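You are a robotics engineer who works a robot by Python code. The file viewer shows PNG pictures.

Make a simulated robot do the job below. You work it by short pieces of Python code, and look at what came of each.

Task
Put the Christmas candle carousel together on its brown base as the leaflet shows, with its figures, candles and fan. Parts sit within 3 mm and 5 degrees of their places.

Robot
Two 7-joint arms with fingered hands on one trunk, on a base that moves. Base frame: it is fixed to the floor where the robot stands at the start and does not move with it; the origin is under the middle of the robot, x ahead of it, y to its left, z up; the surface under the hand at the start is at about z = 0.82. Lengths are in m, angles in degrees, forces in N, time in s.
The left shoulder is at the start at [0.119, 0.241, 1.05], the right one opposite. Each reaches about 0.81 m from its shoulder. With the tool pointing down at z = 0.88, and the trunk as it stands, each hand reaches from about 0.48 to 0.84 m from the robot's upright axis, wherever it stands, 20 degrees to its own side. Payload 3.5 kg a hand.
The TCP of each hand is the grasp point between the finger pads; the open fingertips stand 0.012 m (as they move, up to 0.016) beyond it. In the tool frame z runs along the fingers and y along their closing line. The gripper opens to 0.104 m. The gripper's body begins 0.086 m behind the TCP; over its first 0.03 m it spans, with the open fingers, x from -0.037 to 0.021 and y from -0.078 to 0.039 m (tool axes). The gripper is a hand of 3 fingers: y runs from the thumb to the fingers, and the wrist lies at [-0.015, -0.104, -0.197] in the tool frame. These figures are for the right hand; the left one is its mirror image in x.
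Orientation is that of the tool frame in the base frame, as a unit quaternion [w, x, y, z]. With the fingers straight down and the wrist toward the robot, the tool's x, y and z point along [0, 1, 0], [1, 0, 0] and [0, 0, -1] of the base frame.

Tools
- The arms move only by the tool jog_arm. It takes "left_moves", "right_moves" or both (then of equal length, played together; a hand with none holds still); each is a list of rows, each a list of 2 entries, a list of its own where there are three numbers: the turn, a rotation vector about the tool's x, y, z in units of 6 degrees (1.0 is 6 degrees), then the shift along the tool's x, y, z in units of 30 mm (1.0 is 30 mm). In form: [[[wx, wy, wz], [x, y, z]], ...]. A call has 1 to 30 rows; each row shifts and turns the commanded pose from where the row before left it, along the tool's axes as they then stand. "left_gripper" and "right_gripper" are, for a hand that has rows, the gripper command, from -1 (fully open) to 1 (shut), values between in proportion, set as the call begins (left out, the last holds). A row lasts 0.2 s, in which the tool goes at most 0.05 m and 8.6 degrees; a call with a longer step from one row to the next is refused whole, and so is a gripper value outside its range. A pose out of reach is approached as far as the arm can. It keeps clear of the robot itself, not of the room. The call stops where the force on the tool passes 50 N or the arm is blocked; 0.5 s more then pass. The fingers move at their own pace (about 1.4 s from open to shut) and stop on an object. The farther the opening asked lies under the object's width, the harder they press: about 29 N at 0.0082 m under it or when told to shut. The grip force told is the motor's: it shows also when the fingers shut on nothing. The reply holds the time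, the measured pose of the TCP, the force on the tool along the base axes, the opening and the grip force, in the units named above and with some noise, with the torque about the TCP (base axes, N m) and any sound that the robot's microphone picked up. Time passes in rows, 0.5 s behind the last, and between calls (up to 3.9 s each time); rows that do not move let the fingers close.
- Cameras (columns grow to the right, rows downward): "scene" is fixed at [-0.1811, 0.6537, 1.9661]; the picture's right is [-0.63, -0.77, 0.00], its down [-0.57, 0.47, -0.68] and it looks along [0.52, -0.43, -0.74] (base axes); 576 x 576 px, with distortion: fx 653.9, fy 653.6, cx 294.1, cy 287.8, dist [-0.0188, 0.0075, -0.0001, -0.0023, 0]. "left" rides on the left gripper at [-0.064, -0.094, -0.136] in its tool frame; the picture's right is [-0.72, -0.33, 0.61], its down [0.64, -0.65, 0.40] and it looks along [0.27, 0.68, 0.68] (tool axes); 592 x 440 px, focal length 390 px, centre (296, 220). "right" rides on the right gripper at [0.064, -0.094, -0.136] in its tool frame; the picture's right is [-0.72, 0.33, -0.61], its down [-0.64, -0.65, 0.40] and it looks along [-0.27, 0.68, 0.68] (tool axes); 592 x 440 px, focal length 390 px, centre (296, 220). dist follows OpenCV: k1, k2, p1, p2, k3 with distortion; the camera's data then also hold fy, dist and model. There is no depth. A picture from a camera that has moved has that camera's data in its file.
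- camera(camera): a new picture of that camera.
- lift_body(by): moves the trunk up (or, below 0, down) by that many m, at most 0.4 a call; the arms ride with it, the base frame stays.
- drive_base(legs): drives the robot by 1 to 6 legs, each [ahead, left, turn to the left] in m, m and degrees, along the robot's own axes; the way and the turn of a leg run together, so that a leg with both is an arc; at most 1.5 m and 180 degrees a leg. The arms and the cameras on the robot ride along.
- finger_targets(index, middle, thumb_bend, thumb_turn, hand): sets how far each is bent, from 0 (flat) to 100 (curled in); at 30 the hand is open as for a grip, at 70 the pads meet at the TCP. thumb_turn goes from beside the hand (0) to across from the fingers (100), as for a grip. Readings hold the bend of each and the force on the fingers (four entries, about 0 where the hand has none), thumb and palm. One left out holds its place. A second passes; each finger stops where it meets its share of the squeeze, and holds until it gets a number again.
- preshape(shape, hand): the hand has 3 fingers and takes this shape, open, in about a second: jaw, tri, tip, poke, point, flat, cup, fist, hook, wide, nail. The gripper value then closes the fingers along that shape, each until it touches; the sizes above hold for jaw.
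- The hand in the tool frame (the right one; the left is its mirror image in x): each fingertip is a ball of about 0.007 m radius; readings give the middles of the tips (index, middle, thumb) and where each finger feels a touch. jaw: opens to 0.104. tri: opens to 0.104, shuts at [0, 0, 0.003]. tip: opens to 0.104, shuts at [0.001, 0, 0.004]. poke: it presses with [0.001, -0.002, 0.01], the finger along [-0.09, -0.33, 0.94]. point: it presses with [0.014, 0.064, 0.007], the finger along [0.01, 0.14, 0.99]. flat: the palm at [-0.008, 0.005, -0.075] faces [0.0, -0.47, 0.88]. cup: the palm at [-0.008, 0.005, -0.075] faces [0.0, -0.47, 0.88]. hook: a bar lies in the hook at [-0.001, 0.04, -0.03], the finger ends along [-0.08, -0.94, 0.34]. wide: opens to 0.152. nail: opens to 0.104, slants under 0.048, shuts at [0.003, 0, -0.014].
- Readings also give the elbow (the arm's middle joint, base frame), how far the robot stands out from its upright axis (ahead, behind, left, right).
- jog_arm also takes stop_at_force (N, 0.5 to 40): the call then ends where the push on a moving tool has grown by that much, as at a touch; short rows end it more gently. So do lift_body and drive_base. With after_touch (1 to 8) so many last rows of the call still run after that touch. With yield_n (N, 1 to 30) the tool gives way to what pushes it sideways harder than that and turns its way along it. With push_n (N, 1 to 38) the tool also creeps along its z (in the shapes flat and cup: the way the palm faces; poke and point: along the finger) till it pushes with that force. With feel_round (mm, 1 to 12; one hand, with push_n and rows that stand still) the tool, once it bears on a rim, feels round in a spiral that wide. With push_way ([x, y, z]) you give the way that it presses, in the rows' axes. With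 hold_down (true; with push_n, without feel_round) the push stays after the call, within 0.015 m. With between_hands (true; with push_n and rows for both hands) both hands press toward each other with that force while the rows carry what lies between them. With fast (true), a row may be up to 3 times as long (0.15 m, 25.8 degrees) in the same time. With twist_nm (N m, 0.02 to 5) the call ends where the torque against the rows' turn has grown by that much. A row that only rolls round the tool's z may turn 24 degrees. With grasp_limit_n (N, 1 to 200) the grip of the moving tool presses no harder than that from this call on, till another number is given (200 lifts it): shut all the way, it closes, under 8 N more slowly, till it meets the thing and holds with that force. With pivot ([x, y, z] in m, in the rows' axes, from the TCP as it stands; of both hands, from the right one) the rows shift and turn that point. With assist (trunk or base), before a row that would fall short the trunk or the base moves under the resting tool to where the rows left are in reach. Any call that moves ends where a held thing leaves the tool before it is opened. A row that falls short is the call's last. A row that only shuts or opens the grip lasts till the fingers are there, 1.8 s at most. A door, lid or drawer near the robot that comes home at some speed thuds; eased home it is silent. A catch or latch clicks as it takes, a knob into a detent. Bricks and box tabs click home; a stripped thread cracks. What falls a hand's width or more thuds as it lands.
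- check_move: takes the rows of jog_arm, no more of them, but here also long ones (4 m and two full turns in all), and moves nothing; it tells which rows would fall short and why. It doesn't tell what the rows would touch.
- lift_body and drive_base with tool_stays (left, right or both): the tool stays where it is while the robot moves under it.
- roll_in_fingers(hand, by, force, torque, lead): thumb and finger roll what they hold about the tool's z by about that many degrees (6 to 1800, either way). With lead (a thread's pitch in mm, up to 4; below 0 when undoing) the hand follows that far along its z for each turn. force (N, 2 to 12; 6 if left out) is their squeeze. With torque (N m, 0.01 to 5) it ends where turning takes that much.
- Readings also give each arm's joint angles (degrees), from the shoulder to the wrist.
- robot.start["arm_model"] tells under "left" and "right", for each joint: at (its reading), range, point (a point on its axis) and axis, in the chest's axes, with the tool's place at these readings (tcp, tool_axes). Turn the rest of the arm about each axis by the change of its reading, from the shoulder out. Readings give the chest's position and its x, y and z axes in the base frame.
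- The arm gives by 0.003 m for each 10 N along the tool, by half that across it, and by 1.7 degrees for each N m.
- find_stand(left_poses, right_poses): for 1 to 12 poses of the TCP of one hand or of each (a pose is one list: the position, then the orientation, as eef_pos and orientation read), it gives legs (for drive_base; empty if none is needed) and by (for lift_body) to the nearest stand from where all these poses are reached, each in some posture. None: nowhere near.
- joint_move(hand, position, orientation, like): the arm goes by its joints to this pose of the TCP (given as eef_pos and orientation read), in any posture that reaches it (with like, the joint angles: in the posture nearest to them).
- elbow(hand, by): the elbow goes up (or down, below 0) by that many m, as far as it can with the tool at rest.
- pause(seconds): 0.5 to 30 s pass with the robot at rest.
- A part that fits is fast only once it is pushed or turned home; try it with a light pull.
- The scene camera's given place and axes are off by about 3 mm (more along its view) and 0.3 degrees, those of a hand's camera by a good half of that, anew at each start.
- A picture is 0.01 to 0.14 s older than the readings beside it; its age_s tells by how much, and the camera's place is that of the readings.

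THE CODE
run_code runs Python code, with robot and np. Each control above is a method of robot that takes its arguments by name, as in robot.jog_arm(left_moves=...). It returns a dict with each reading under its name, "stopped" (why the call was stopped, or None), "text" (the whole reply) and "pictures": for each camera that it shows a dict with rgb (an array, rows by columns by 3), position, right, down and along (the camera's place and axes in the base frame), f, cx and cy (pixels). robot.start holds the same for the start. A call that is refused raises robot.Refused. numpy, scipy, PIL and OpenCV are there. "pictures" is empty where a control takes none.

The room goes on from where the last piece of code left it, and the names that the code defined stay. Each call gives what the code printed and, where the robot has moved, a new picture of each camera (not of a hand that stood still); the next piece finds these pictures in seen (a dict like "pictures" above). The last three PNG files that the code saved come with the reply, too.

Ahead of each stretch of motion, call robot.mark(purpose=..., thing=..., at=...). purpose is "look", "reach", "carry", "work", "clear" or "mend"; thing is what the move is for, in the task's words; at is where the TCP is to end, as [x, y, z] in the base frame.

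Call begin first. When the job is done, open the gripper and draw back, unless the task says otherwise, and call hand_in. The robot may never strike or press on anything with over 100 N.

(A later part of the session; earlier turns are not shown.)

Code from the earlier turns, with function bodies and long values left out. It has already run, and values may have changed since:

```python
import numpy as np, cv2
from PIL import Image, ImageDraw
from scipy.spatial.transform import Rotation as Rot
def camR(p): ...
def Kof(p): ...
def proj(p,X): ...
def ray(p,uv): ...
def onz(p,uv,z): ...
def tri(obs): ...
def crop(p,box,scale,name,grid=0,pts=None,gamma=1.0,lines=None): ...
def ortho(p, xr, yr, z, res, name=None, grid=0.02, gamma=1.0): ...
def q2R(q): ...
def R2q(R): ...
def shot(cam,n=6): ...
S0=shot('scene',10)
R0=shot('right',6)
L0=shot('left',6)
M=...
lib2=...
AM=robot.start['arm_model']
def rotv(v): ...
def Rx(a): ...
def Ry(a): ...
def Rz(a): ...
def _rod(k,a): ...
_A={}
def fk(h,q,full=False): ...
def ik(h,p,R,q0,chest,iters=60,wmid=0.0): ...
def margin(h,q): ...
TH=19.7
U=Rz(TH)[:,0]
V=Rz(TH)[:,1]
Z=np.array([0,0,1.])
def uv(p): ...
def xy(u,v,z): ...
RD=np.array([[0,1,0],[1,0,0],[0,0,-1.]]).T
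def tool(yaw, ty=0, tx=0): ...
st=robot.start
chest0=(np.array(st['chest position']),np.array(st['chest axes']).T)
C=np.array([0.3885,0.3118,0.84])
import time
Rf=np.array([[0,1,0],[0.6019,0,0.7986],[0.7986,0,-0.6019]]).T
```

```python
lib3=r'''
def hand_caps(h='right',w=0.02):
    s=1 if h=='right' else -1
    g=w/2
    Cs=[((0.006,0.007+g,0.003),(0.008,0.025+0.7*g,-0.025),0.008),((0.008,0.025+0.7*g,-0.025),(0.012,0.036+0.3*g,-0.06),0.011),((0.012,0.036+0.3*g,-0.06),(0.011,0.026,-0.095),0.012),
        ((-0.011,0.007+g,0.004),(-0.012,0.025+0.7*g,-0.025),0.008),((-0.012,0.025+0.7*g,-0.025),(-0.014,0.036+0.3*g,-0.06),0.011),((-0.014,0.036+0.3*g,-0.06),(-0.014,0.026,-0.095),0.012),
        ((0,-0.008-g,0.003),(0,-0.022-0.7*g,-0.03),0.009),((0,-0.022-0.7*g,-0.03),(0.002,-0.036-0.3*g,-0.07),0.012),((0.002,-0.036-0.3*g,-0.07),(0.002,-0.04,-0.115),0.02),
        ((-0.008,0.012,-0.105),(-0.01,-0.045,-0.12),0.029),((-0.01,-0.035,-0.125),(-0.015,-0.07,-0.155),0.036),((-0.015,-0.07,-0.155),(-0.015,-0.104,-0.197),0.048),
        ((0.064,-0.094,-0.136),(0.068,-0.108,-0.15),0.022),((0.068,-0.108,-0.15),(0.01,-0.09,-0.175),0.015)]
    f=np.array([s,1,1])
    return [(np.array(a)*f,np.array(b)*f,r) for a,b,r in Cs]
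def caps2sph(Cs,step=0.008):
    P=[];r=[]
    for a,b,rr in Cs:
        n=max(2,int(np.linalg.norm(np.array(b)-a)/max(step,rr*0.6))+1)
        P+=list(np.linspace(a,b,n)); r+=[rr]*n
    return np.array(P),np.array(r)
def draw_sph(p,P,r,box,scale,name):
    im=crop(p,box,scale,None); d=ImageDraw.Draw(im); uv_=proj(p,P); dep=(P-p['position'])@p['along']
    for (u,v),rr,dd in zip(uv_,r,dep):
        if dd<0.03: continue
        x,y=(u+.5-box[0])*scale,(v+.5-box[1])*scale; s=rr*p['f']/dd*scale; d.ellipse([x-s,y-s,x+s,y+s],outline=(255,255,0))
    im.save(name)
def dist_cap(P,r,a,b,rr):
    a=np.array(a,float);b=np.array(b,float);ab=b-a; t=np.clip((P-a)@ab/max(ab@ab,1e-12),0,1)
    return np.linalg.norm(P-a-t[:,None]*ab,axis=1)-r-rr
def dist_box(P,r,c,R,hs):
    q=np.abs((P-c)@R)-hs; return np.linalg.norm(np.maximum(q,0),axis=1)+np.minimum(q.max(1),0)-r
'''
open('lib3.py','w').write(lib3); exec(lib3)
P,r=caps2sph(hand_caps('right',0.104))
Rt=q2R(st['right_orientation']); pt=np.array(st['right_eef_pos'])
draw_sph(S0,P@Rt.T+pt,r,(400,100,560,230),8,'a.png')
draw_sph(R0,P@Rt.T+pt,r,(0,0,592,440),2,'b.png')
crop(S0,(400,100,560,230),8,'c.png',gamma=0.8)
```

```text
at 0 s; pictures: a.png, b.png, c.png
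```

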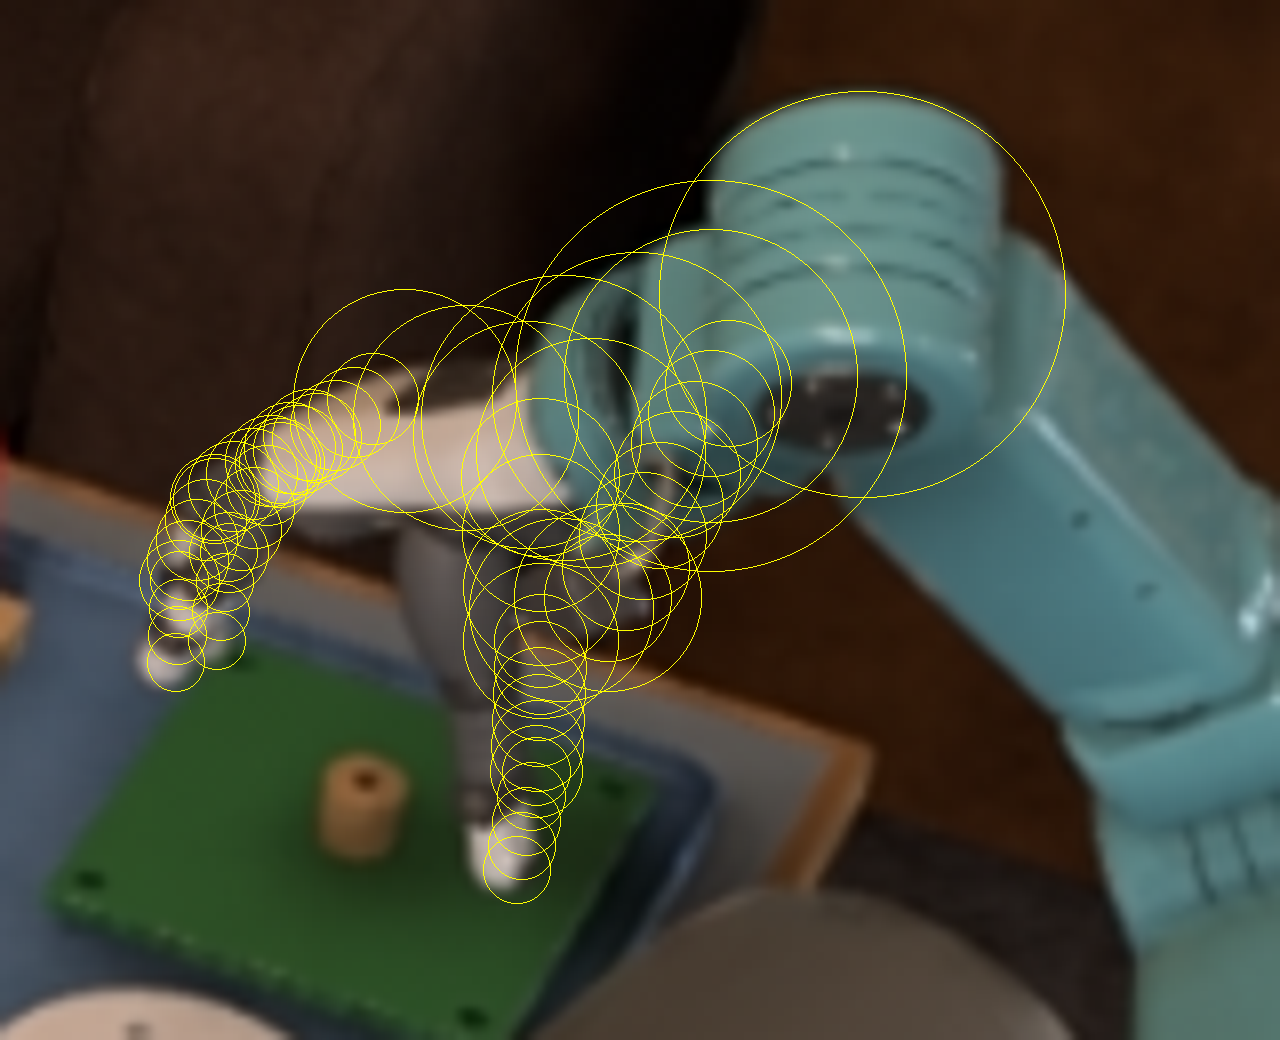

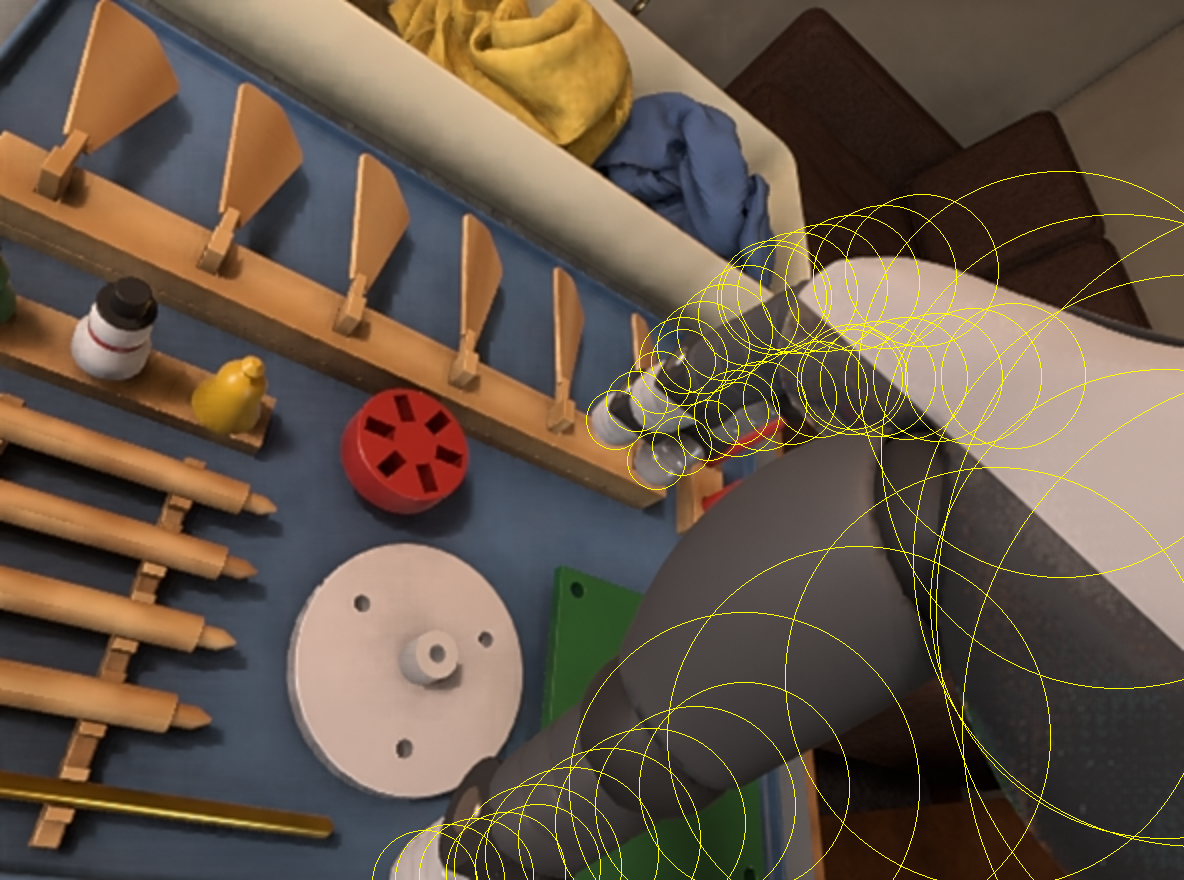

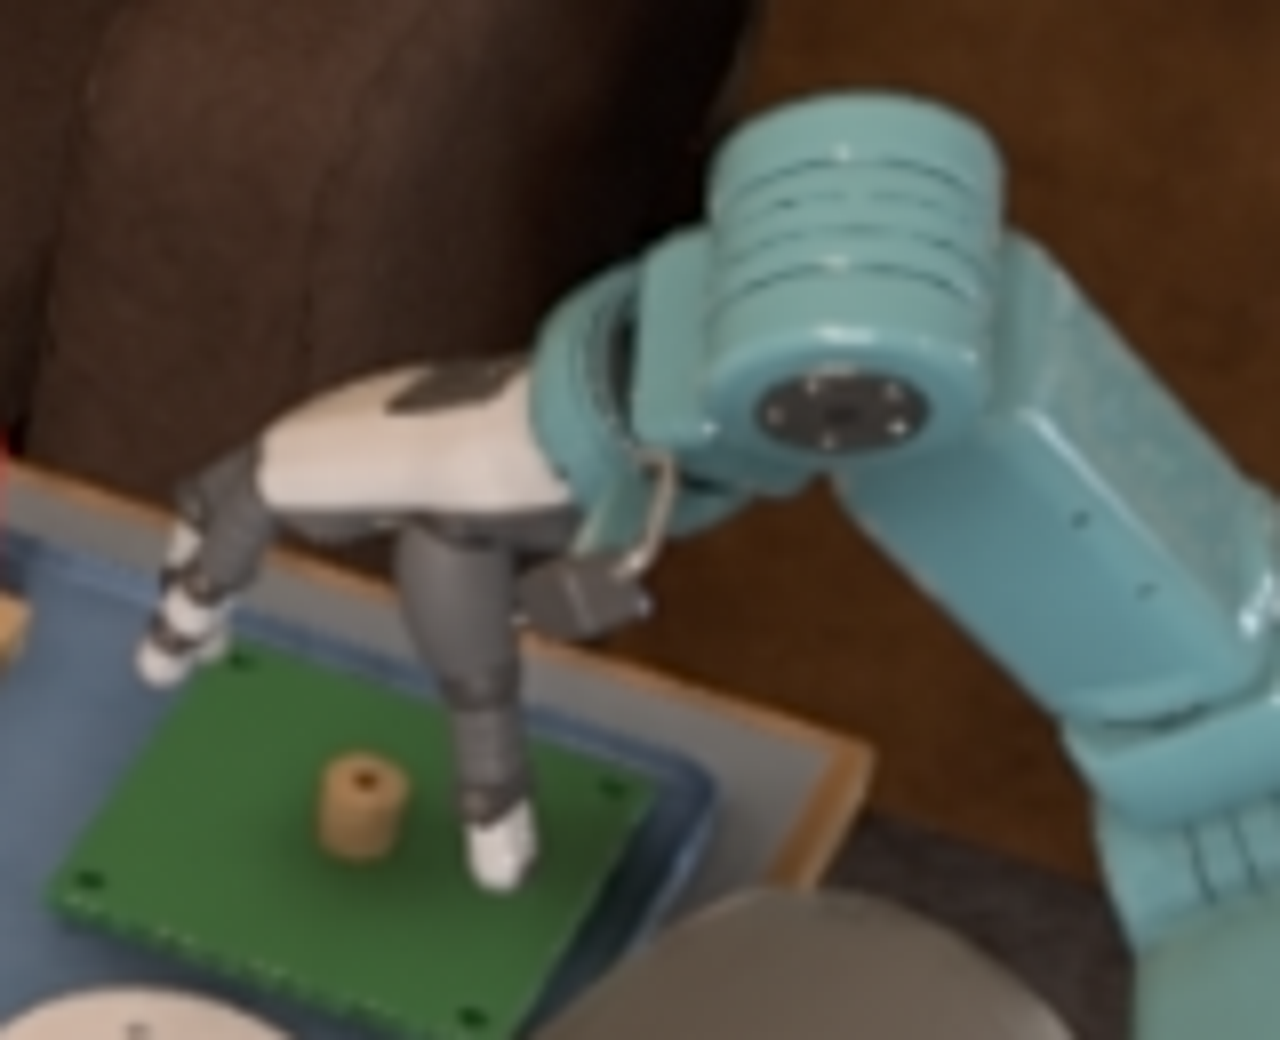

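```python
lib3=lib3.replace("((0,-0.022-0.7*g,-0.03),(0.002,-0.036-0.3*g,-0.07),0.012),((0.002,-0.036-0.3*g,-0.07),(0.002,-0.04,-0.115),0.02)","((0,-0.022-0.7*g,-0.03),(0.003,-0.028-0.3*g,-0.06),0.012),((0.003,-0.028-0.3*g,-0.06),(0.003,-0.028,-0.105),0.018)").replace("(-0.015,-0.104,-0.197),0.048)","(-0.015,-0.104,-0.197),0.052)")
lib3+=r'''
def chest_of(u0,v0,h,zc,pitch=0):
    R=Rz(TH+h); return (xy(u0,v0,zc)+R@np.array([0.363*np.sin(np.radians(pitch)),0,0]),R@Ry(pitch))
def arm_sph(h,q):
    tp,tR,P,AX=fk(h,q,True)
    return caps2sph([(P[2]+(P[3]-P[2])*0.3,P[3],0.055),(P[3],P[5],0.05)],0.04)
def selfclear(h,q):
    P,r=arm_sph(h,q); tp,tR=fk(h,q); Ph,rh=HS[h]; P=np.vstack([P,Ph[::6]@tR.T+tp]); r=np.r_[r,rh[::6]]
    d1=dist_box(P,r,np.array([-0.02,0,-0.12]),np.eye(3),np.array([0.07,0.11,0.17]))-0.05
    d2=dist_cap(P,r,(0.03,-0.06,0.24),(0.03,0.06,0.24),0.085)
    return min(d1.min(),d2.min())
HS={h:caps2sph(hand_caps(h,0.03)) for h in ('left','right')}
def ikall(h,p,R,chest,n=12):
    # analytic over elbow swivel; returns list of q
    cp,cR=chest; pc=cR.T@(np.array(p)-cp); Rc=cR.T@R; s=1 if h=='right' else -1
    W=pc+Rc@np.array([-0.015*s,-0.1043,-0.197]); S=np.array([0.02,-0.2405*s,0]); d=np.linalg.norm(W-S)
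    a=np.hypot(0.3016,0.0287); b=np.hypot(0.2784,0.0287)
    if d>0.579 or d<0.2: return []
    n0=(W-S)/d; x=(a*a-b*b+d*d)/(2*d); rr=np.sqrt(a*a-x*x)
    e1=np.array([0,0,-1.])+n0*n0[2]; e1/=np.linalg.norm(e1); e2=np.cross(n0,e1)*s
    R0=fk(h,[0]*7)[1]; ax=fk(h,[0]*7,True)[3]; out=[]
    q4=np.pi-np.arccos((a*a+b*b-d*d)/(2*a*b))+np.arctan2(0.0287,0.3016)+np.arctan2(0.0287,0.2784)
    E0=np.array([0.0287,0,-0.3016]); W0=E0+_rod(ax[3],q4)@np.array([-0.0287,0,-0.2784])
    def fr(u_,w_):
        u_=u_/np.linalg.norm(u_); n_=np.cross(u_,w_); n_/=np.linalg.norm(n_); return np.c_[u_,n_,np.cross(u_,n_)]
    for sw in np.linspace(-30,135,n):
        E=x*n0+rr*(np.cos(np.radians(sw))*e1+np.sin(np.radians(sw))*e2)
        Rs=fr(E,W-S)@fr(E0,W0).T
        e=Rot.from_matrix(Rs).as_euler('YXZ',degrees=True)
        Rw=(Rs@_rod(ax[3],q4)).T@Rc@R0.T
        f=Rot.from_matrix(Rw).as_euler('ZYZ',degrees=True)
        wr=lambda t:(t+180)%360-180
        for e_ in (e,np.array([e[0]+180,180-e[1],e[2]+180])):
            for f_ in (f,np.array([f[0]+180,-f[1],f[2]+180])):
                q=wr(np.array([-e_[0],-s*e_[1],-s*e_[2],np.degrees(q4),-s*f_[0],-f_[1],-s*f_[2]]))
                if margin(h,q).min()>=0: out.append((sw,q))
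    return out
def best(h,p,R,chest,n=12,sign6=-1):
    b=(-99,None)
    for sw,q in ikall(h,p,R,chest,n):
        if sign6 and q[5]*sign6<0: continue
        m=margin(h,q); m[3]=min(q[3]-15,m[3]); sc=min(m.min(),35,abs(q[5]))
        if sc<=b[0]: continue
        c=selfclear(h,q); sc=min(sc,c*500)
        if sc>b[0]: b=(sc,q)
    return b
'''
open('lib3.py','w').write(lib3); exec(lib3)
for sw,q in ikall('right',st['right_eef_pos'],q2R(st['right_orientation']),chest0): print(round(sw),q.round(0),np.linalg.norm(chest0[0]+chest0[1]@fk('right',q)[0]-st['right_eef_pos']).round(4))
Rpick=tool(TH,45,-15)
def Rplace(az): return tool(TH+az+90,-45)
cu,cv=0.471,0.163
poses={'sp':(xy(0.318,-0.37,0.84),Rpick),'p1':(xy(0.44,-0.38,0.842),Rpick),'disc':(xy(0.397,-0.519,0.84),tool(TH,30)),
'tree':(xy(0.488,-0.288,0.865),tool(TH)),'roof':(xy(0.395,-0.674,0.85),tool(TH)),'hub':(xy(0.497,-0.482,0.845),tool(TH)),
'SP':(xy(cu,cv,0.94),Rplace(0)),'FL':(xy(cu+.067,cv+.067,0.94),Rplace(-30)),'FR':(xy(cu+.067,cv-.067,0.94),Rplace(0)),'NL':(xy(cu-.067,cv+.067,0.94),Rplace(-10)),
'Dhi':(xy(cu,cv,1.08),tool(TH+45,30)),'Dlo':(xy(cu,cv,0.865),tool(TH+45,30)),'F0':(xy(cu,cv+.04,0.89),tool(TH+0)),'F120':(xy(cu+.035,cv+.02,0.89),tool(TH+120)),'Rf':(xy(cu,cv,1.08),tool(TH+90)),'Rf0':(xy(cu,cv,1.08),tool(TH))}
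print(list(poses))
t=time.time()
for zc in (1.2,1.3):
  for h in (20,35,50):
    for v0 in (-0.1,0.0,0.1):
        ch=chest_of(-0.02,v0,h,zc)
        print(zc,h,v0,' '.join('%s:%d'%(k,best('right',p,R,ch)[0]) for k,(p,R) in poses.items()))
print(time.time()-t)
```

```text
['sp', 'p1', 'disc', 'tree', 'roof', 'hub', 'SP', 'FL', 'FR', 'NL', 'Dhi', 'Dlo', 'F0', 'F120', 'Rf', 'Rf0']
1.2 20 -0.1 sp:6 p1:34 disc:29 tree:22 roof:33 hub:35 SP:14 FL:-99 FR:25 NL:-2 Dhi:20 Dlo:20 F0:-99 F120:-99 Rf:10 Rf0:-99
1.2 20 0.0 sp:24 p1:35 disc:26 tree:24 roof:35 hub:35 SP:27 FL:9 FR:35 NL:11 Dhi:26 Dlo:33 F0:12 F120:-99 Rf:17 Rf0:-99
1.2 20 0.1 sp:19 p1:30 disc:-99 tree:32 roof:-99 hub:35 SP:22 FL:22 FR:29 NL:24 Dhi:20 Dlo:35 F0:12 F120:20 Rf:10 Rf0:-99
1.2 35 -0.1 sp:-13 p1:20 disc:25 tree:11 roof:35 hub:31 SP:28 FL:8 FR:35 NL:12 Dhi:27 Dlo:35 F0:12 F120:-99 Rf:19 Rf0:-99
1.2 35 0.0 sp:15 p1:31 disc:21 tree:16 roof:31 hub:35 SP:23 FL:25 FR:25 NL:23 Dhi:20 Dlo:35 F0:11 F120:24 Rf:10 Rf0:-99
1.2 35 0.1 sp:11 p1:23 disc:-99 tree:28 roof:-99 hub:35 SP:9 FL:25 FR:15 NL:11 Dhi:16 Dlo:35 F0:6 F120:15 Rf:5 Rf0:-99
1.2 50 -0.1 sp:5 p1:14 disc:17 tree:4 roof:27 hub:30 SP:28 FL:28 FR:25 NL:23 Dhi:20 Dlo:35 F0:10 F120:28 Rf:11 Rf0:-99
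1.2 50 0.0 sp:9 p1:22 disc:19 tree:13 roof:-99 hub:34 SP:10 FL:24 FR:11 NL:19 Dhi:15 Dlo:32 F0:9 F120:19 Rf:5 Rf0:-99
1.2 50 0.1 sp:7 p1:16 disc:-99 tree:29 roof:-99 hub:32 SP:-99 FL:22 FR:5 NL:-99 Dhi:13 Dlo:25 F0:7 F120:14 Rf:5 Rf0:-99
1.3 20 -0.1 sp:6 p1:32 disc:35 tree:35 roof:35 hub:35 SP:11 FL:-99 FR:21 NL:-6 Dhi:21 Dlo:-99 F0:-99 F120:-99 Rf:12 Rf0:-99
1.3 20 0.0 sp:25 p1:35 disc:35 tree:35 roof:17 hub:35 SP:25 FL:5 FR:33 NL:11 Dhi:34 Dlo:27 F0:7 F120:-99 Rf:25 Rf0:6
1.3 20 0.1 sp:23 p1:-99 disc:-99 tree:35 roof:-99 hub:32 SP:33 FL:20 FR:35 NL:27 Dhi:30 Dlo:35 F0:22 F120:11 Rf:18 Rf0:2
1.3 35 -0.1 sp:6 p1:20 disc:32 tree:25 roof:35 hub:35 SP:25 FL:-99 FR:34 NL:9 Dhi:35 Dlo:30 F0:8 F120:-99 Rf:28 Rf0:6
1.3 35 0.0 sp:19 p1:34 disc:30 tree:29 roof:-99 hub:35 SP:34 FL:21 FR:35 NL:24 Dhi:31 Dlo:35 F0:23 F120:25 Rf:20 Rf0:1
1.3 35 0.1 sp:16 p1:-99 disc:-99 tree:34 roof:-99 hub:34 SP:21 FL:32 FR:27 NL:23 Dhi:25 Dlo:35 F0:21 F120:25 Rf:13 Rf0:-4
1.3 50 -0.1 sp:21 p1:18 disc:35 tree:14 roof:32 hub:28 SP:35 FL:25 FR:35 NL:23 Dhi:32 Dlo:35 F0:23 F120:27 Rf:21 Rf0:1
1.3 50 0.0 sp:17 p1:26 disc:-99 tree:23 roof:-99 hub:35 SP:22 FL:34 FR:23 NL:30 Dhi:23 Dlo:35 F0:20 F120:29 Rf:15 Rf0:-1
1.3 50 0.1 sp:-99 p1:-99 disc:-99 tree:26 roof:-99 hub:22 SP:10 FL:33 FR:17 NL:13 Dhi:16 Dlo:35 F0:21 F120:21 Rf:11 Rf0:-99
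3.755066394805908
at 0 s; pictures: none, as the robot has not moved
```

```python
ch=chest_of(-0.02,0,33,1.27)
for k in ('sp','SP','FL','Dhi'):
    p,R=poses[k]
    for sw,q in ikall('right',p,R,ch,8):
        if q[5]<0: print(k,round(sw),q.round(0),np.linalg.norm(ch[0]+ch[1]@fk('right',q)[0]-p).round(4),np.degrees(Rot.from_matrix(ch[1]@fk('right',q)[1]@R.T).magnitude()).round(2),round(selfclear('right',q),3))
del poses['Rf0']
res=[]
for zc in (1.22,1.25,1.28,1.31):
  for h in (25,30,35,40,45):
    for v0 in (-0.06,-0.03,0.0,0.03):
        ch=chest_of(-0.015,v0,h,zc)
        s=[best('right',p,R,ch)[0] for k,(p,R) in poses.items()]
        res.append((min(s),np.mean(s),zc,h,v0))
res.sort(reverse=True)
for r_ in res[:10]: print(np.round(r_,2))
```

```text
sp -30 [-21.   1.  91.  83.  87. -95. -50.] 0.0002 0.01 0.036
sp -6 [  -6.    3.  109.   83.   69. -111.  -53.] 0.0002 0.01 0.043
sp 135 [  19.   77. -140.   83.  -84.  -98. -137.] 0.0004 0.02 0.174
SP -30 [ 19.  19. -36. 111.   1. -65. -28.] 0.0004 0.0 0.072
SP -6 [ 10.   2. -20. 111.  -2. -64. -50.] 0.0004 0.0 0.029
SP 17 [  6. -16.  -6. 111.  -4. -63. -73.] 0.0004 0.01 -0.052
FL -30 [ 41.   1. -45.  74. -19. -74.   3.] 0.0004 0.0 0.042
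FL -6 [ 33. -10. -26.  74. -33. -67. -11.] 0.0004 0.01 0.01
Dhi -30 [ 40.  24. -18. 104.  53. -87.  32.] 0.0003 0.0 0.098
Dhi -6 [  37.    7.   -2.  104.   38. -100.   19.] 0.0003 0.0 0.058
Dhi 17 [  39.  -11.   14.  104.   20. -110.    2.] 0.0003 0.0 0.02
[20.   28.06  1.31 40.   -0.03]
[19.64 26.75  1.28 40.   -0.06]
[18.57 27.14  1.28 35.   -0.03]
[18.17 26.93  1.28 45.   -0.06]
[17.95 27.47  1.28 40.   -0.03]
[17.47 28.22  1.31 45.   -0.06]
[17.44 26.47  1.28 30.    0.  ]
[16.75 26.53  1.25 30.    0.  ]
[16.1  26.47  1.28 45.   -0.03]
[15.56 25.69  1.25 40.   -0.06]
at 0 s; pictures: none, as the robot has not moved
```

```python
lib3=lib3.replace("e2=np.cross(n0,e1)*s","e2=-np.cross(n0,e1)*s"); open('lib3.py','w').write(lib3); exec(lib3)
poses['Rf0']=(xy(cu,cv,1.08),tool(TH))
res=[]
for zc in (1.16,1.2,1.24,1.28):
  for h in (20,25,30,35,40,45):
    for v0 in (-0.09,-0.06,-0.03,0.0,0.03):
        ch=chest_of(-0.015,v0,h,zc)
        s=[best('right',p,R,ch)[0] for k,(p,R) in poses.items()]
        res.append((min(s[:-1]),np.mean(s),zc,h,v0,*s))
res.sort(reverse=True)
print(list(poses))
for r_ in res[:12]: print(np.round(r_[:5],2),np.round(r_[5:]).astype(int))
ch=chest_of(-0.015,-0.03,35,1.24)
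for k in poses:
    p,R=poses[k]; b=best('right',p,R,ch); print(k,np.round(b[0]),None if b[1] is None else b[1].round(0))
```

```text
['sp', 'p1', 'disc', 'tree', 'roof', 'hub', 'SP', 'FL', 'FR', 'NL', 'Dhi', 'Dlo', 'F0', 'F120', 'Rf', 'Rf0']
[22.67 31.55  1.2  25.    0.03] [29 35 32 23 26 35 27 32 30 33 35 35 33 32 35 34]
[22.22 31.73  1.24 30.    0.  ] [23 35 34 22 33 35 31 32 33 33 35 35 32 28 35 31]
[20.88 30.97  1.16 20.    0.03] [32 35 31 22 34 35 30 26 33 32 35 35 27 21 35 33]
[20.24 30.23  1.2  30.    0.03] [25 35 30 20 22 35 23 35 25 30 35 35 33 35 35 31]
[19.35 30.74  1.2  25.    0.  ] [23 35 33 20 35 35 33 26 34 31 35 35 29 19 35 33]
[19.24 31.34  1.16 25.    0.03] [30 35 29 19 33 35 25 33 28 31 35 35 32 35 35 32]
[18.26 31.46  1.28 35.   -0.03] [18 35 33 24 35 35 35 31 35 35 35 35 33 22 35 28]
[18.15 31.17  1.28 30.    0.  ] [25 35 35 28 22 35 35 30 35 35 35 35 33 18 35 29]
[18.12 30.64  1.24 35.    0.  ] [18 35 30 20 29 35 27 35 28 31 35 35 34 35 35 28]
[17.59 31.46  1.2  30.    0.  ] [22 35 31 18 35 35 28 33 29 33 35 35 34 35 35 32]
[16.82 30.24  1.16 25.    0.  ] [24 35 30 17 33 35 30 27 32 32 35 35 28 25 35 31]
[16.74 29.54  1.16 30.    0.03] [25 33 27 17 29 35 20 35 23 27 35 35 30 35 35 30]
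sp 14.0 [-52.   1.  61.  96. 119. -64. -51.]
p1 34.0 [-30.  13.  68.  85. 100. -70. -39.]
disc 31.0 [-35.  25.  81.  73.  84. -81. -37.]
tree 18.0 [-12.   5.  47. 126.  17. -84.  -3.]
roof 35.0 [-31.  35.  96.  59.  59. -76. -60.]
hub 35 [-20.  21.  69.  97.  42. -74. -24.]
SP 32.0 [ 24.  17. -38. 112.   1. -71. -26.]
FL 33.0 [ 67.  10. -84.  72.  12. -79.  30.]
FR 32.0 [ 18.  23. -22. 112.  13. -65. -40.]
NL 32.0 [  76.   13. -103.  101.   16.  -83.   42.]
Dhi 35 [ 51.  33. -32. 103.  60. -79.  44.]
Dlo 35 [ 24.  20. -22.  88.  46. -61.  18.]
F0 33.0 [  84.   10. -112.   78.   52.  -79.  115.]
F120 31.0 [ 55.  10. -29.  46.  64. -83. -73.]
Rf 35 [ 70.  34. -53.  92.  76. -78.  -6.]
Rf0 30.0 [ 116.   18. -117.   96.   78.  -82.  112.]
at 0 s; pictures: none, as the robot has not moved
```

```python
lib4=r'''
LAST=dict(robot.start); LOG=[]; PICS=[]
def upd(r,show=True,hands=('right',)):
    for k,v in r.items():
        if k not in('pictures','text'): LAST[k]=v
    LOG.append({k:v for k,v in r.items() if k!='pictures'})
    if show:
        print('t=%.1f stopped=%s'%(r.get('clock',-1),r.get('stopped')))
        for h in hands:
            if h+'_eef_pos' in r:
                print(' ',h,'uv',uv(r[h+'_eef_pos']).round(4),'F',r[h+'_ft_force'],'M',r[h+'_moment'],'w',r[h+'_gripper_width'],'gf',r[h+'_finger_force'],'q',r[h+'_joint angles'])
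        known=('clock','left_','right_','trunk travel','robot x','stands out','chest ')
        ex=[l for l in r['text'].split('\n') if not l.startswith(known)]
        if ex: print('  >>',' | '.join(ex))
    return r
def pose(h): return np.array(LAST[h+'_eef_pos']),q2R(LAST[h+'_orientation'])
def chest(): return np.array(LAST['chest position']),np.array(LAST['chest axes']).T
def leg_to(u0,v0,h):
    x,y,hd=LAST['robot x, y, heading']; d=xy(u0,v0,0)-np.array([x,y,0]); th=TH+h-hd
    a=Rz(-hd-th/2)@d/np.sinc(th/360.)
    return [float(a[0]),float(a[1]),float(th)]
def mark(purpose,thing,at): robot.mark(purpose=purpose,thing=thing,at=[round(float(a),4) for a in at])
'''
open('lib4.py','w').write(lib4); exec(lib4)
mark('reach','spindle',xy(0.318,-0.38,0.84))
r=upd(robot.lift_body(by=0.165,tool_stays='both'),hands=('left','right')); print(r['text'])
```

```text
t=2.8 stopped=None
  left uv [ 0.4708 -0.0381  1.1576] F [-0.1, 0.0, 0.5] M [-0.01, 0.0, 0.04] w 0.1036 gf 0.1 q [110.5, 38.3, -76.8, 120.8, 73.6, -97.8, 79.3]
  right uv [ 0.3443 -0.4508  1.05  ] F [0.8, 0.3, 0.8] M [0.0, 0.0, 0.03] w 0.1037 gf 0.1 q [60.3, 66.4, -40.5, 124.4, 58.8, -85.7, 47.2]
clock: 2.8
left_eef_pos: [0.4561, 0.1228, 1.1576]
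left_orientation: [0.001, 0.707, 0.707, 0.0]
left_ft_force: [-0.1, 0.0, 0.5]
left_moment: [-0.01, 0.0, 0.04]
left_gripper_width: 0.1036
left_finger_force: 0.1
left_shape: jaw
left_bend: [30.0, 30.0, 30.0, 97.0]
left_finger forces: [0.1, 0.0, 0.1, 0.0, 0.1, 0.0]
left_fingertips: [[-0.0065, 0.0582, 0.002], [0.0108, 0.0586, 0.0039], [0.0006, -0.0599, 0.0027]]
left_joint angles: [110.5, 38.3, -76.8, 120.8, 73.6, -97.8, 79.3]
left_elbow: [0.3064, 0.4047, 1.2842]
right_eef_pos: [0.4761, -0.3084, 1.05]
right_orientation: [0.0, 0.707, 0.707, 0.001]
right_ft_force: [0.8, 0.3, 0.8]
right_moment: [0.0, 0.0, 0.03]
right_gripper_width: 0.1037
right_finger_force: 0.1
right_shape: jaw
right_bend: [30.0, 30.0, 30.0, 97.0]
right_finger forces: [0.0, 0.0, 0.1, 0.0, 0.0, 0.1]
right_fingertips: [[0.0072, 0.0578, 0.0037], [-0.0105, 0.059, 0.0047], [0.0006, -0.0589, 0.0021]]
right_joint angles: [60.3, 66.4, -40.5, 124.4, 58.8, -85.7, 47.2]
right_elbow: [0.1841, -0.5059, 1.153]
trunk travel left (down, up): [-0.315, 0.439]
robot x, y, heading: [0.0019, 0.0009, 0.2]
stands out: [0.552, 0.24, 0.471, 0.584]
chest position: [0.0419, 0.0002, 1.2185]
chest axes: [[0.9931, 0.0, -0.1171], [0.0, 1.0, 0.0], [0.1171, 0.0, 0.9931]]
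at 3 s; pictures: scene
```

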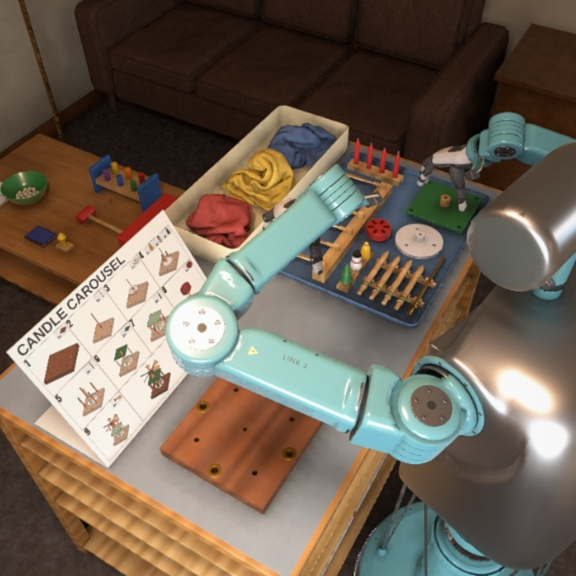

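```python
S1=shot('scene',8)
crop(S1,(335,235,465,335),10,'a.png',grid=10,gamma=0.75)
crop(S1,(150,370,330,520),7,'b.png',grid=10)
res=[]
for h in (20,24,28,32,36):
    for v0 in (-0.06,-0.04,-0.02,0.0,0.02,0.04):
        ch=chest_of(-0.025,v0,h,1.2185,6.7)
        s=[best('right',p,R,ch)[0] for k,(p,R) in poses.items()]
        res.append((min(s),np.mean(s),1.22,h,v0,*s))
res.sort(reverse=True)
print(list(poses))
for r_ in res[:8]: print(np.round(r_[:5],2),np.round(r_[5:]).astype(int))
```

```text
['sp', 'p1', 'disc', 'tree', 'roof', 'hub', 'SP', 'FL', 'FR', 'NL', 'Dhi', 'Dlo', 'F0', 'F120', 'Rf', 'Rf0']
[21.76 31.1   1.22 20.    0.02] [32 35 35 22 29 35 28 26 30 30 35 35 27 33 35 31]
[20.19 30.57  1.22 20.    0.  ] [29 35 35 20 35 35 31 22 33 28 35 35 25 26 35 31]
[20.04 30.75  1.22 24.    0.02] [29 35 35 20 25 35 24 31 26 31 35 35 31 35 35 30]
[18.63 29.29  1.22 28.    0.02] [26 35 33 19 19 35 20 35 22 28 33 35 30 35 35 29]
[18.29 30.88  1.22 24.    0.  ] [25 35 35 18 35 35 27 27 29 29 35 35 28 35 35 30]
[16.82 30.28  1.22 24.   -0.02] [24 35 35 17 35 35 31 23 31 28 35 35 26 30 35 30]
[16.82 30.46  1.22 28.    0.  ] [24 35 34 17 33 35 23 32 25 30 35 35 30 35 35 29]
[16.15 29.1   1.22 20.   -0.02] [26 35 35 19 35 35 35 17 35 24 35 35 21 16 35 28]
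at 3 s; pictures: a.png, b.png
```

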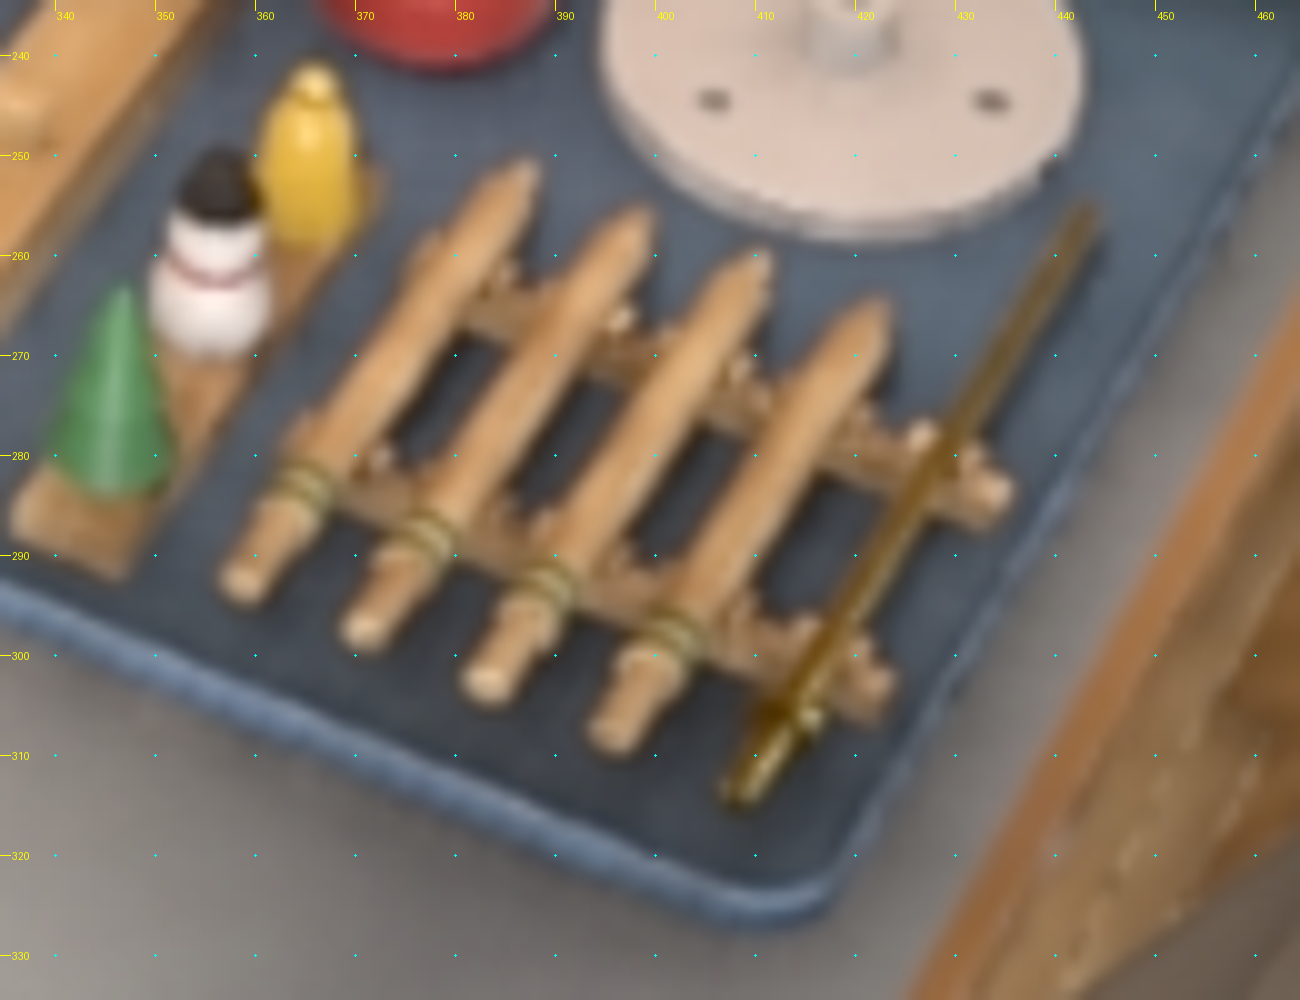

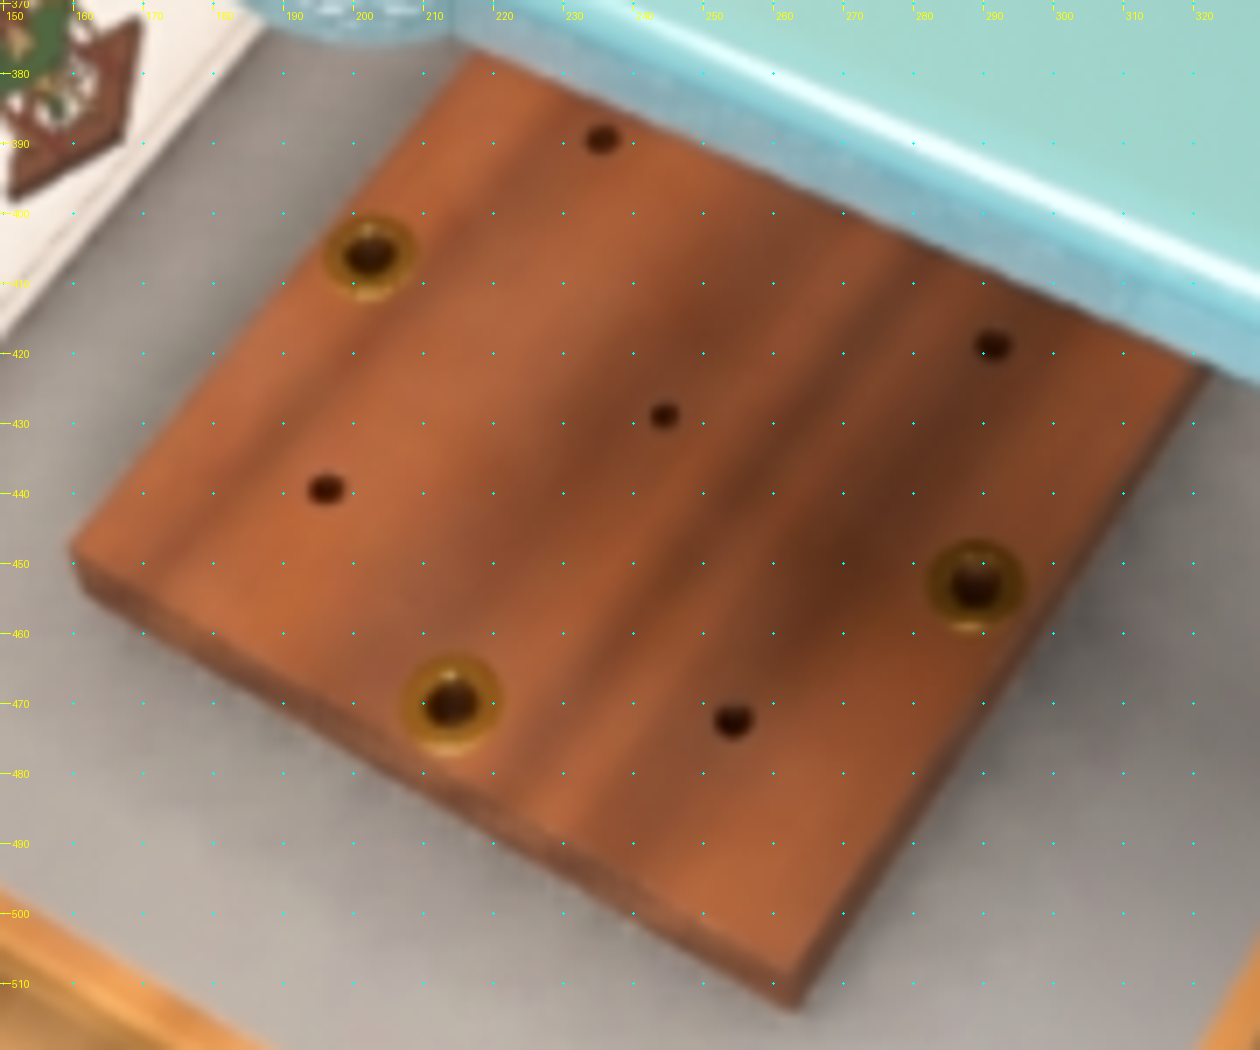

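```python
leg=leg_to(-0.025,0.015,23); print(leg)
r=upd(robot.drive_base(legs=[leg],tool_stays='right'),hands=('left','right')); print(r['text'])
```

```text
[-0.02724818221797074, 0.015977393595988338, 42.5]
t=8.0 stopped=None
  left uv [0.3959 0.2384 1.1579] F [0.2, 0.3, 0.6] M [0.0, -0.01, 0.01] w 0.1036 gf 0.0 q [110.6, 38.3, -76.7, 120.8, 73.8, -97.9, 79.3]
  right uv [ 0.3406 -0.4537  1.0508] F [0.1, 0.1, -0.3] M [-0.02, -0.03, -0.02] w 0.1037 gf 0.0 q [58.8, 141.4, -70.9, 136.7, 75.5, -36.0, 50.4]
  >> cut short: leg 1
clock: 8.0
left_eef_pos: [0.2924, 0.3579, 1.1579]
left_orientation: [0.0, 0.478, 0.878, 0.001]
left_ft_force: [0.2, 0.3, 0.6]
left_moment: [0.0, -0.01, 0.01]
left_gripper_width: 0.1036
left_finger_force: 0.0
left_shape: jaw
left_bend: [30.0, 30.0, 30.0, 97.0]
left_finger forces: [0.1, 0.0, 0.0, 0.0, 0.1, 0.1]
left_fingertips: [[-0.0065, 0.0582, 0.002], [0.0108, 0.0586, 0.0039], [0.0006, -0.0599, 0.0027]]
left_joint angles: [110.6, 38.3, -76.7, 120.8, 73.8, -97.9, 79.3]
left_elbow: [0.0132, 0.5149, 1.2839]
right_eef_pos: [0.4736, -0.3123, 1.0508]
right_orientation: [-0.001, 0.709, 0.706, 0.0]
right_ft_force: [0.1, 0.1, -0.3]
right_moment: [-0.02, -0.03, -0.02]
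right_gripper_width: 0.1037
right_finger_force: 0.0
right_shape: jaw
right_bend: [30.0, 30.0, 30.0, 97.0]
right_finger forces: [0.0, 0.0, 0.0, 0.1, 0.0, 0.0]
right_fingertips: [[0.0072, 0.0578, 0.0037], [-0.0105, 0.059, 0.0047], [0.0006, -0.0589, 0.0021]]
right_joint angles: [58.8, 141.4, -70.9, 136.7, 75.5, -36.0, 50.4]
right_elbow: [0.1357, -0.4281, 1.3578]
trunk travel left (down, up): [-0.313, 0.442]
robot x, y, heading: [-0.0243, 0.0066, 33.0]
stands out: [0.532, 0.24, 0.471, 0.595]
chest position: [0.0125, 0.0287, 1.2183]
chest axes: [[0.8331, 0.5405, -0.1172], [-0.5442, 0.8389, 0.0001], [0.0984, 0.0637, 0.9931]]
cut short: leg 1
at 8 s; pictures: scene, right, left
```

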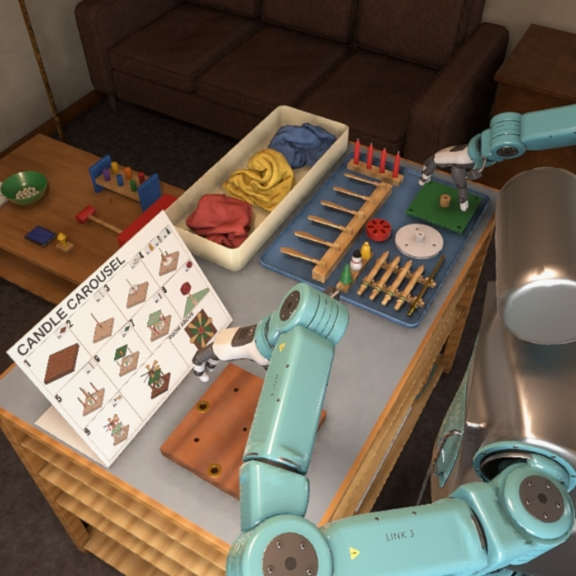

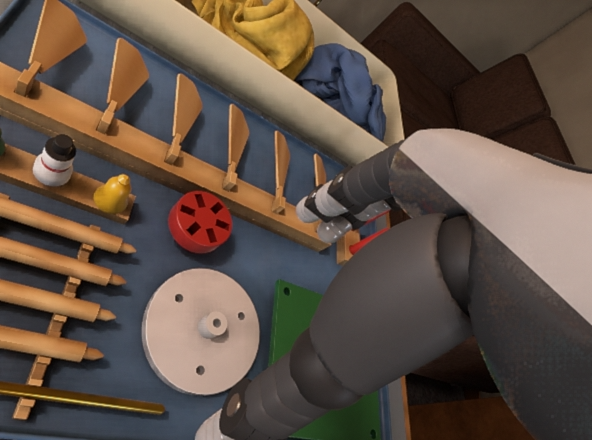

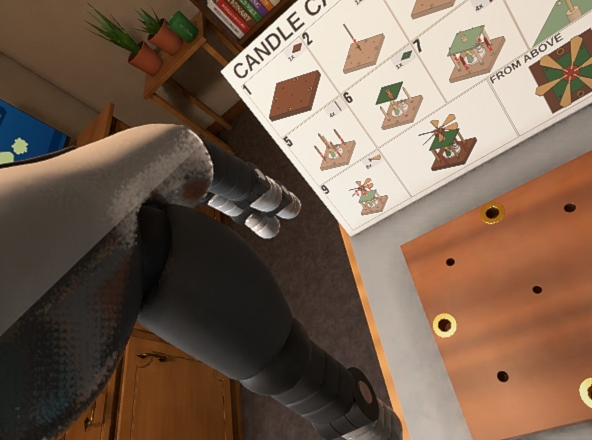

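```python
def shot(cam,n=4,tag=''):
    acc=[];ps=[]
    for i in range(n):
        r=robot.camera(camera=cam); p=r['pictures'][cam]; acc.append(p['rgb'].astype(np.float32)); ps.append(p)
    q=dict(ps[-1]); q['rgb']=np.mean(acc,0); q['cam']=cam; q['tag']=tag
    for k in ['position','right','down','along']: q[k]=np.mean([p[k] for p in ps],0)
    q['right_pose']=pose('right'); q['left_pose']=pose('left'); q['t']=LAST['clock']; q['right_tips']=np.array(LAST['right_fingertips'])
    PICS.append(q); return q
S2=shot('scene',8); L2=shot('left',8); R2=shot('right',6)
for p,h in ((L2,'left'),(R2,'right')):
    t,R=pose(h); print((p['position']-t)@R, camR(p)@R)
for p,h in ((L0,'left'),(R0,'right')):
    t,R=np.array(st[h+'_eef_pos']),q2R(st[h+'_orientation']); print((p['position']-t)@R, camR(p)@R)
crop(L2,(290,0,592,230),5,'a.png')
crop(L2,(380,130,592,440),4,'b.png',grid=10)
crop(S2,(250,120,420,300),7,'c.png',grid=10)
```

```text
[-0.064  -0.0942 -0.1363] [[-0.7212 -0.3245  0.6119]
 [ 0.6377 -0.6561  0.4036]
 [ 0.2707  0.6813  0.6802]]
[ 0.0644 -0.0939 -0.1365] [[-0.7174  0.3256 -0.616 ]
 [-0.6422 -0.6518  0.4034]
 [-0.2701  0.685   0.6767]]
[-0.063  -0.0933 -0.1361] [[-0.7181 -0.3264  0.6146]
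 [ 0.6406 -0.6551  0.4008]
 [ 0.2718  0.6815  0.6795]]
[ 0.0638 -0.0924 -0.1359] [[-0.7178  0.3296 -0.6133]
 [-0.6427 -0.6523  0.4018]
 [-0.2676  0.6825  0.68  ]]
at 8 s; pictures: a.png, b.png, c.png
```

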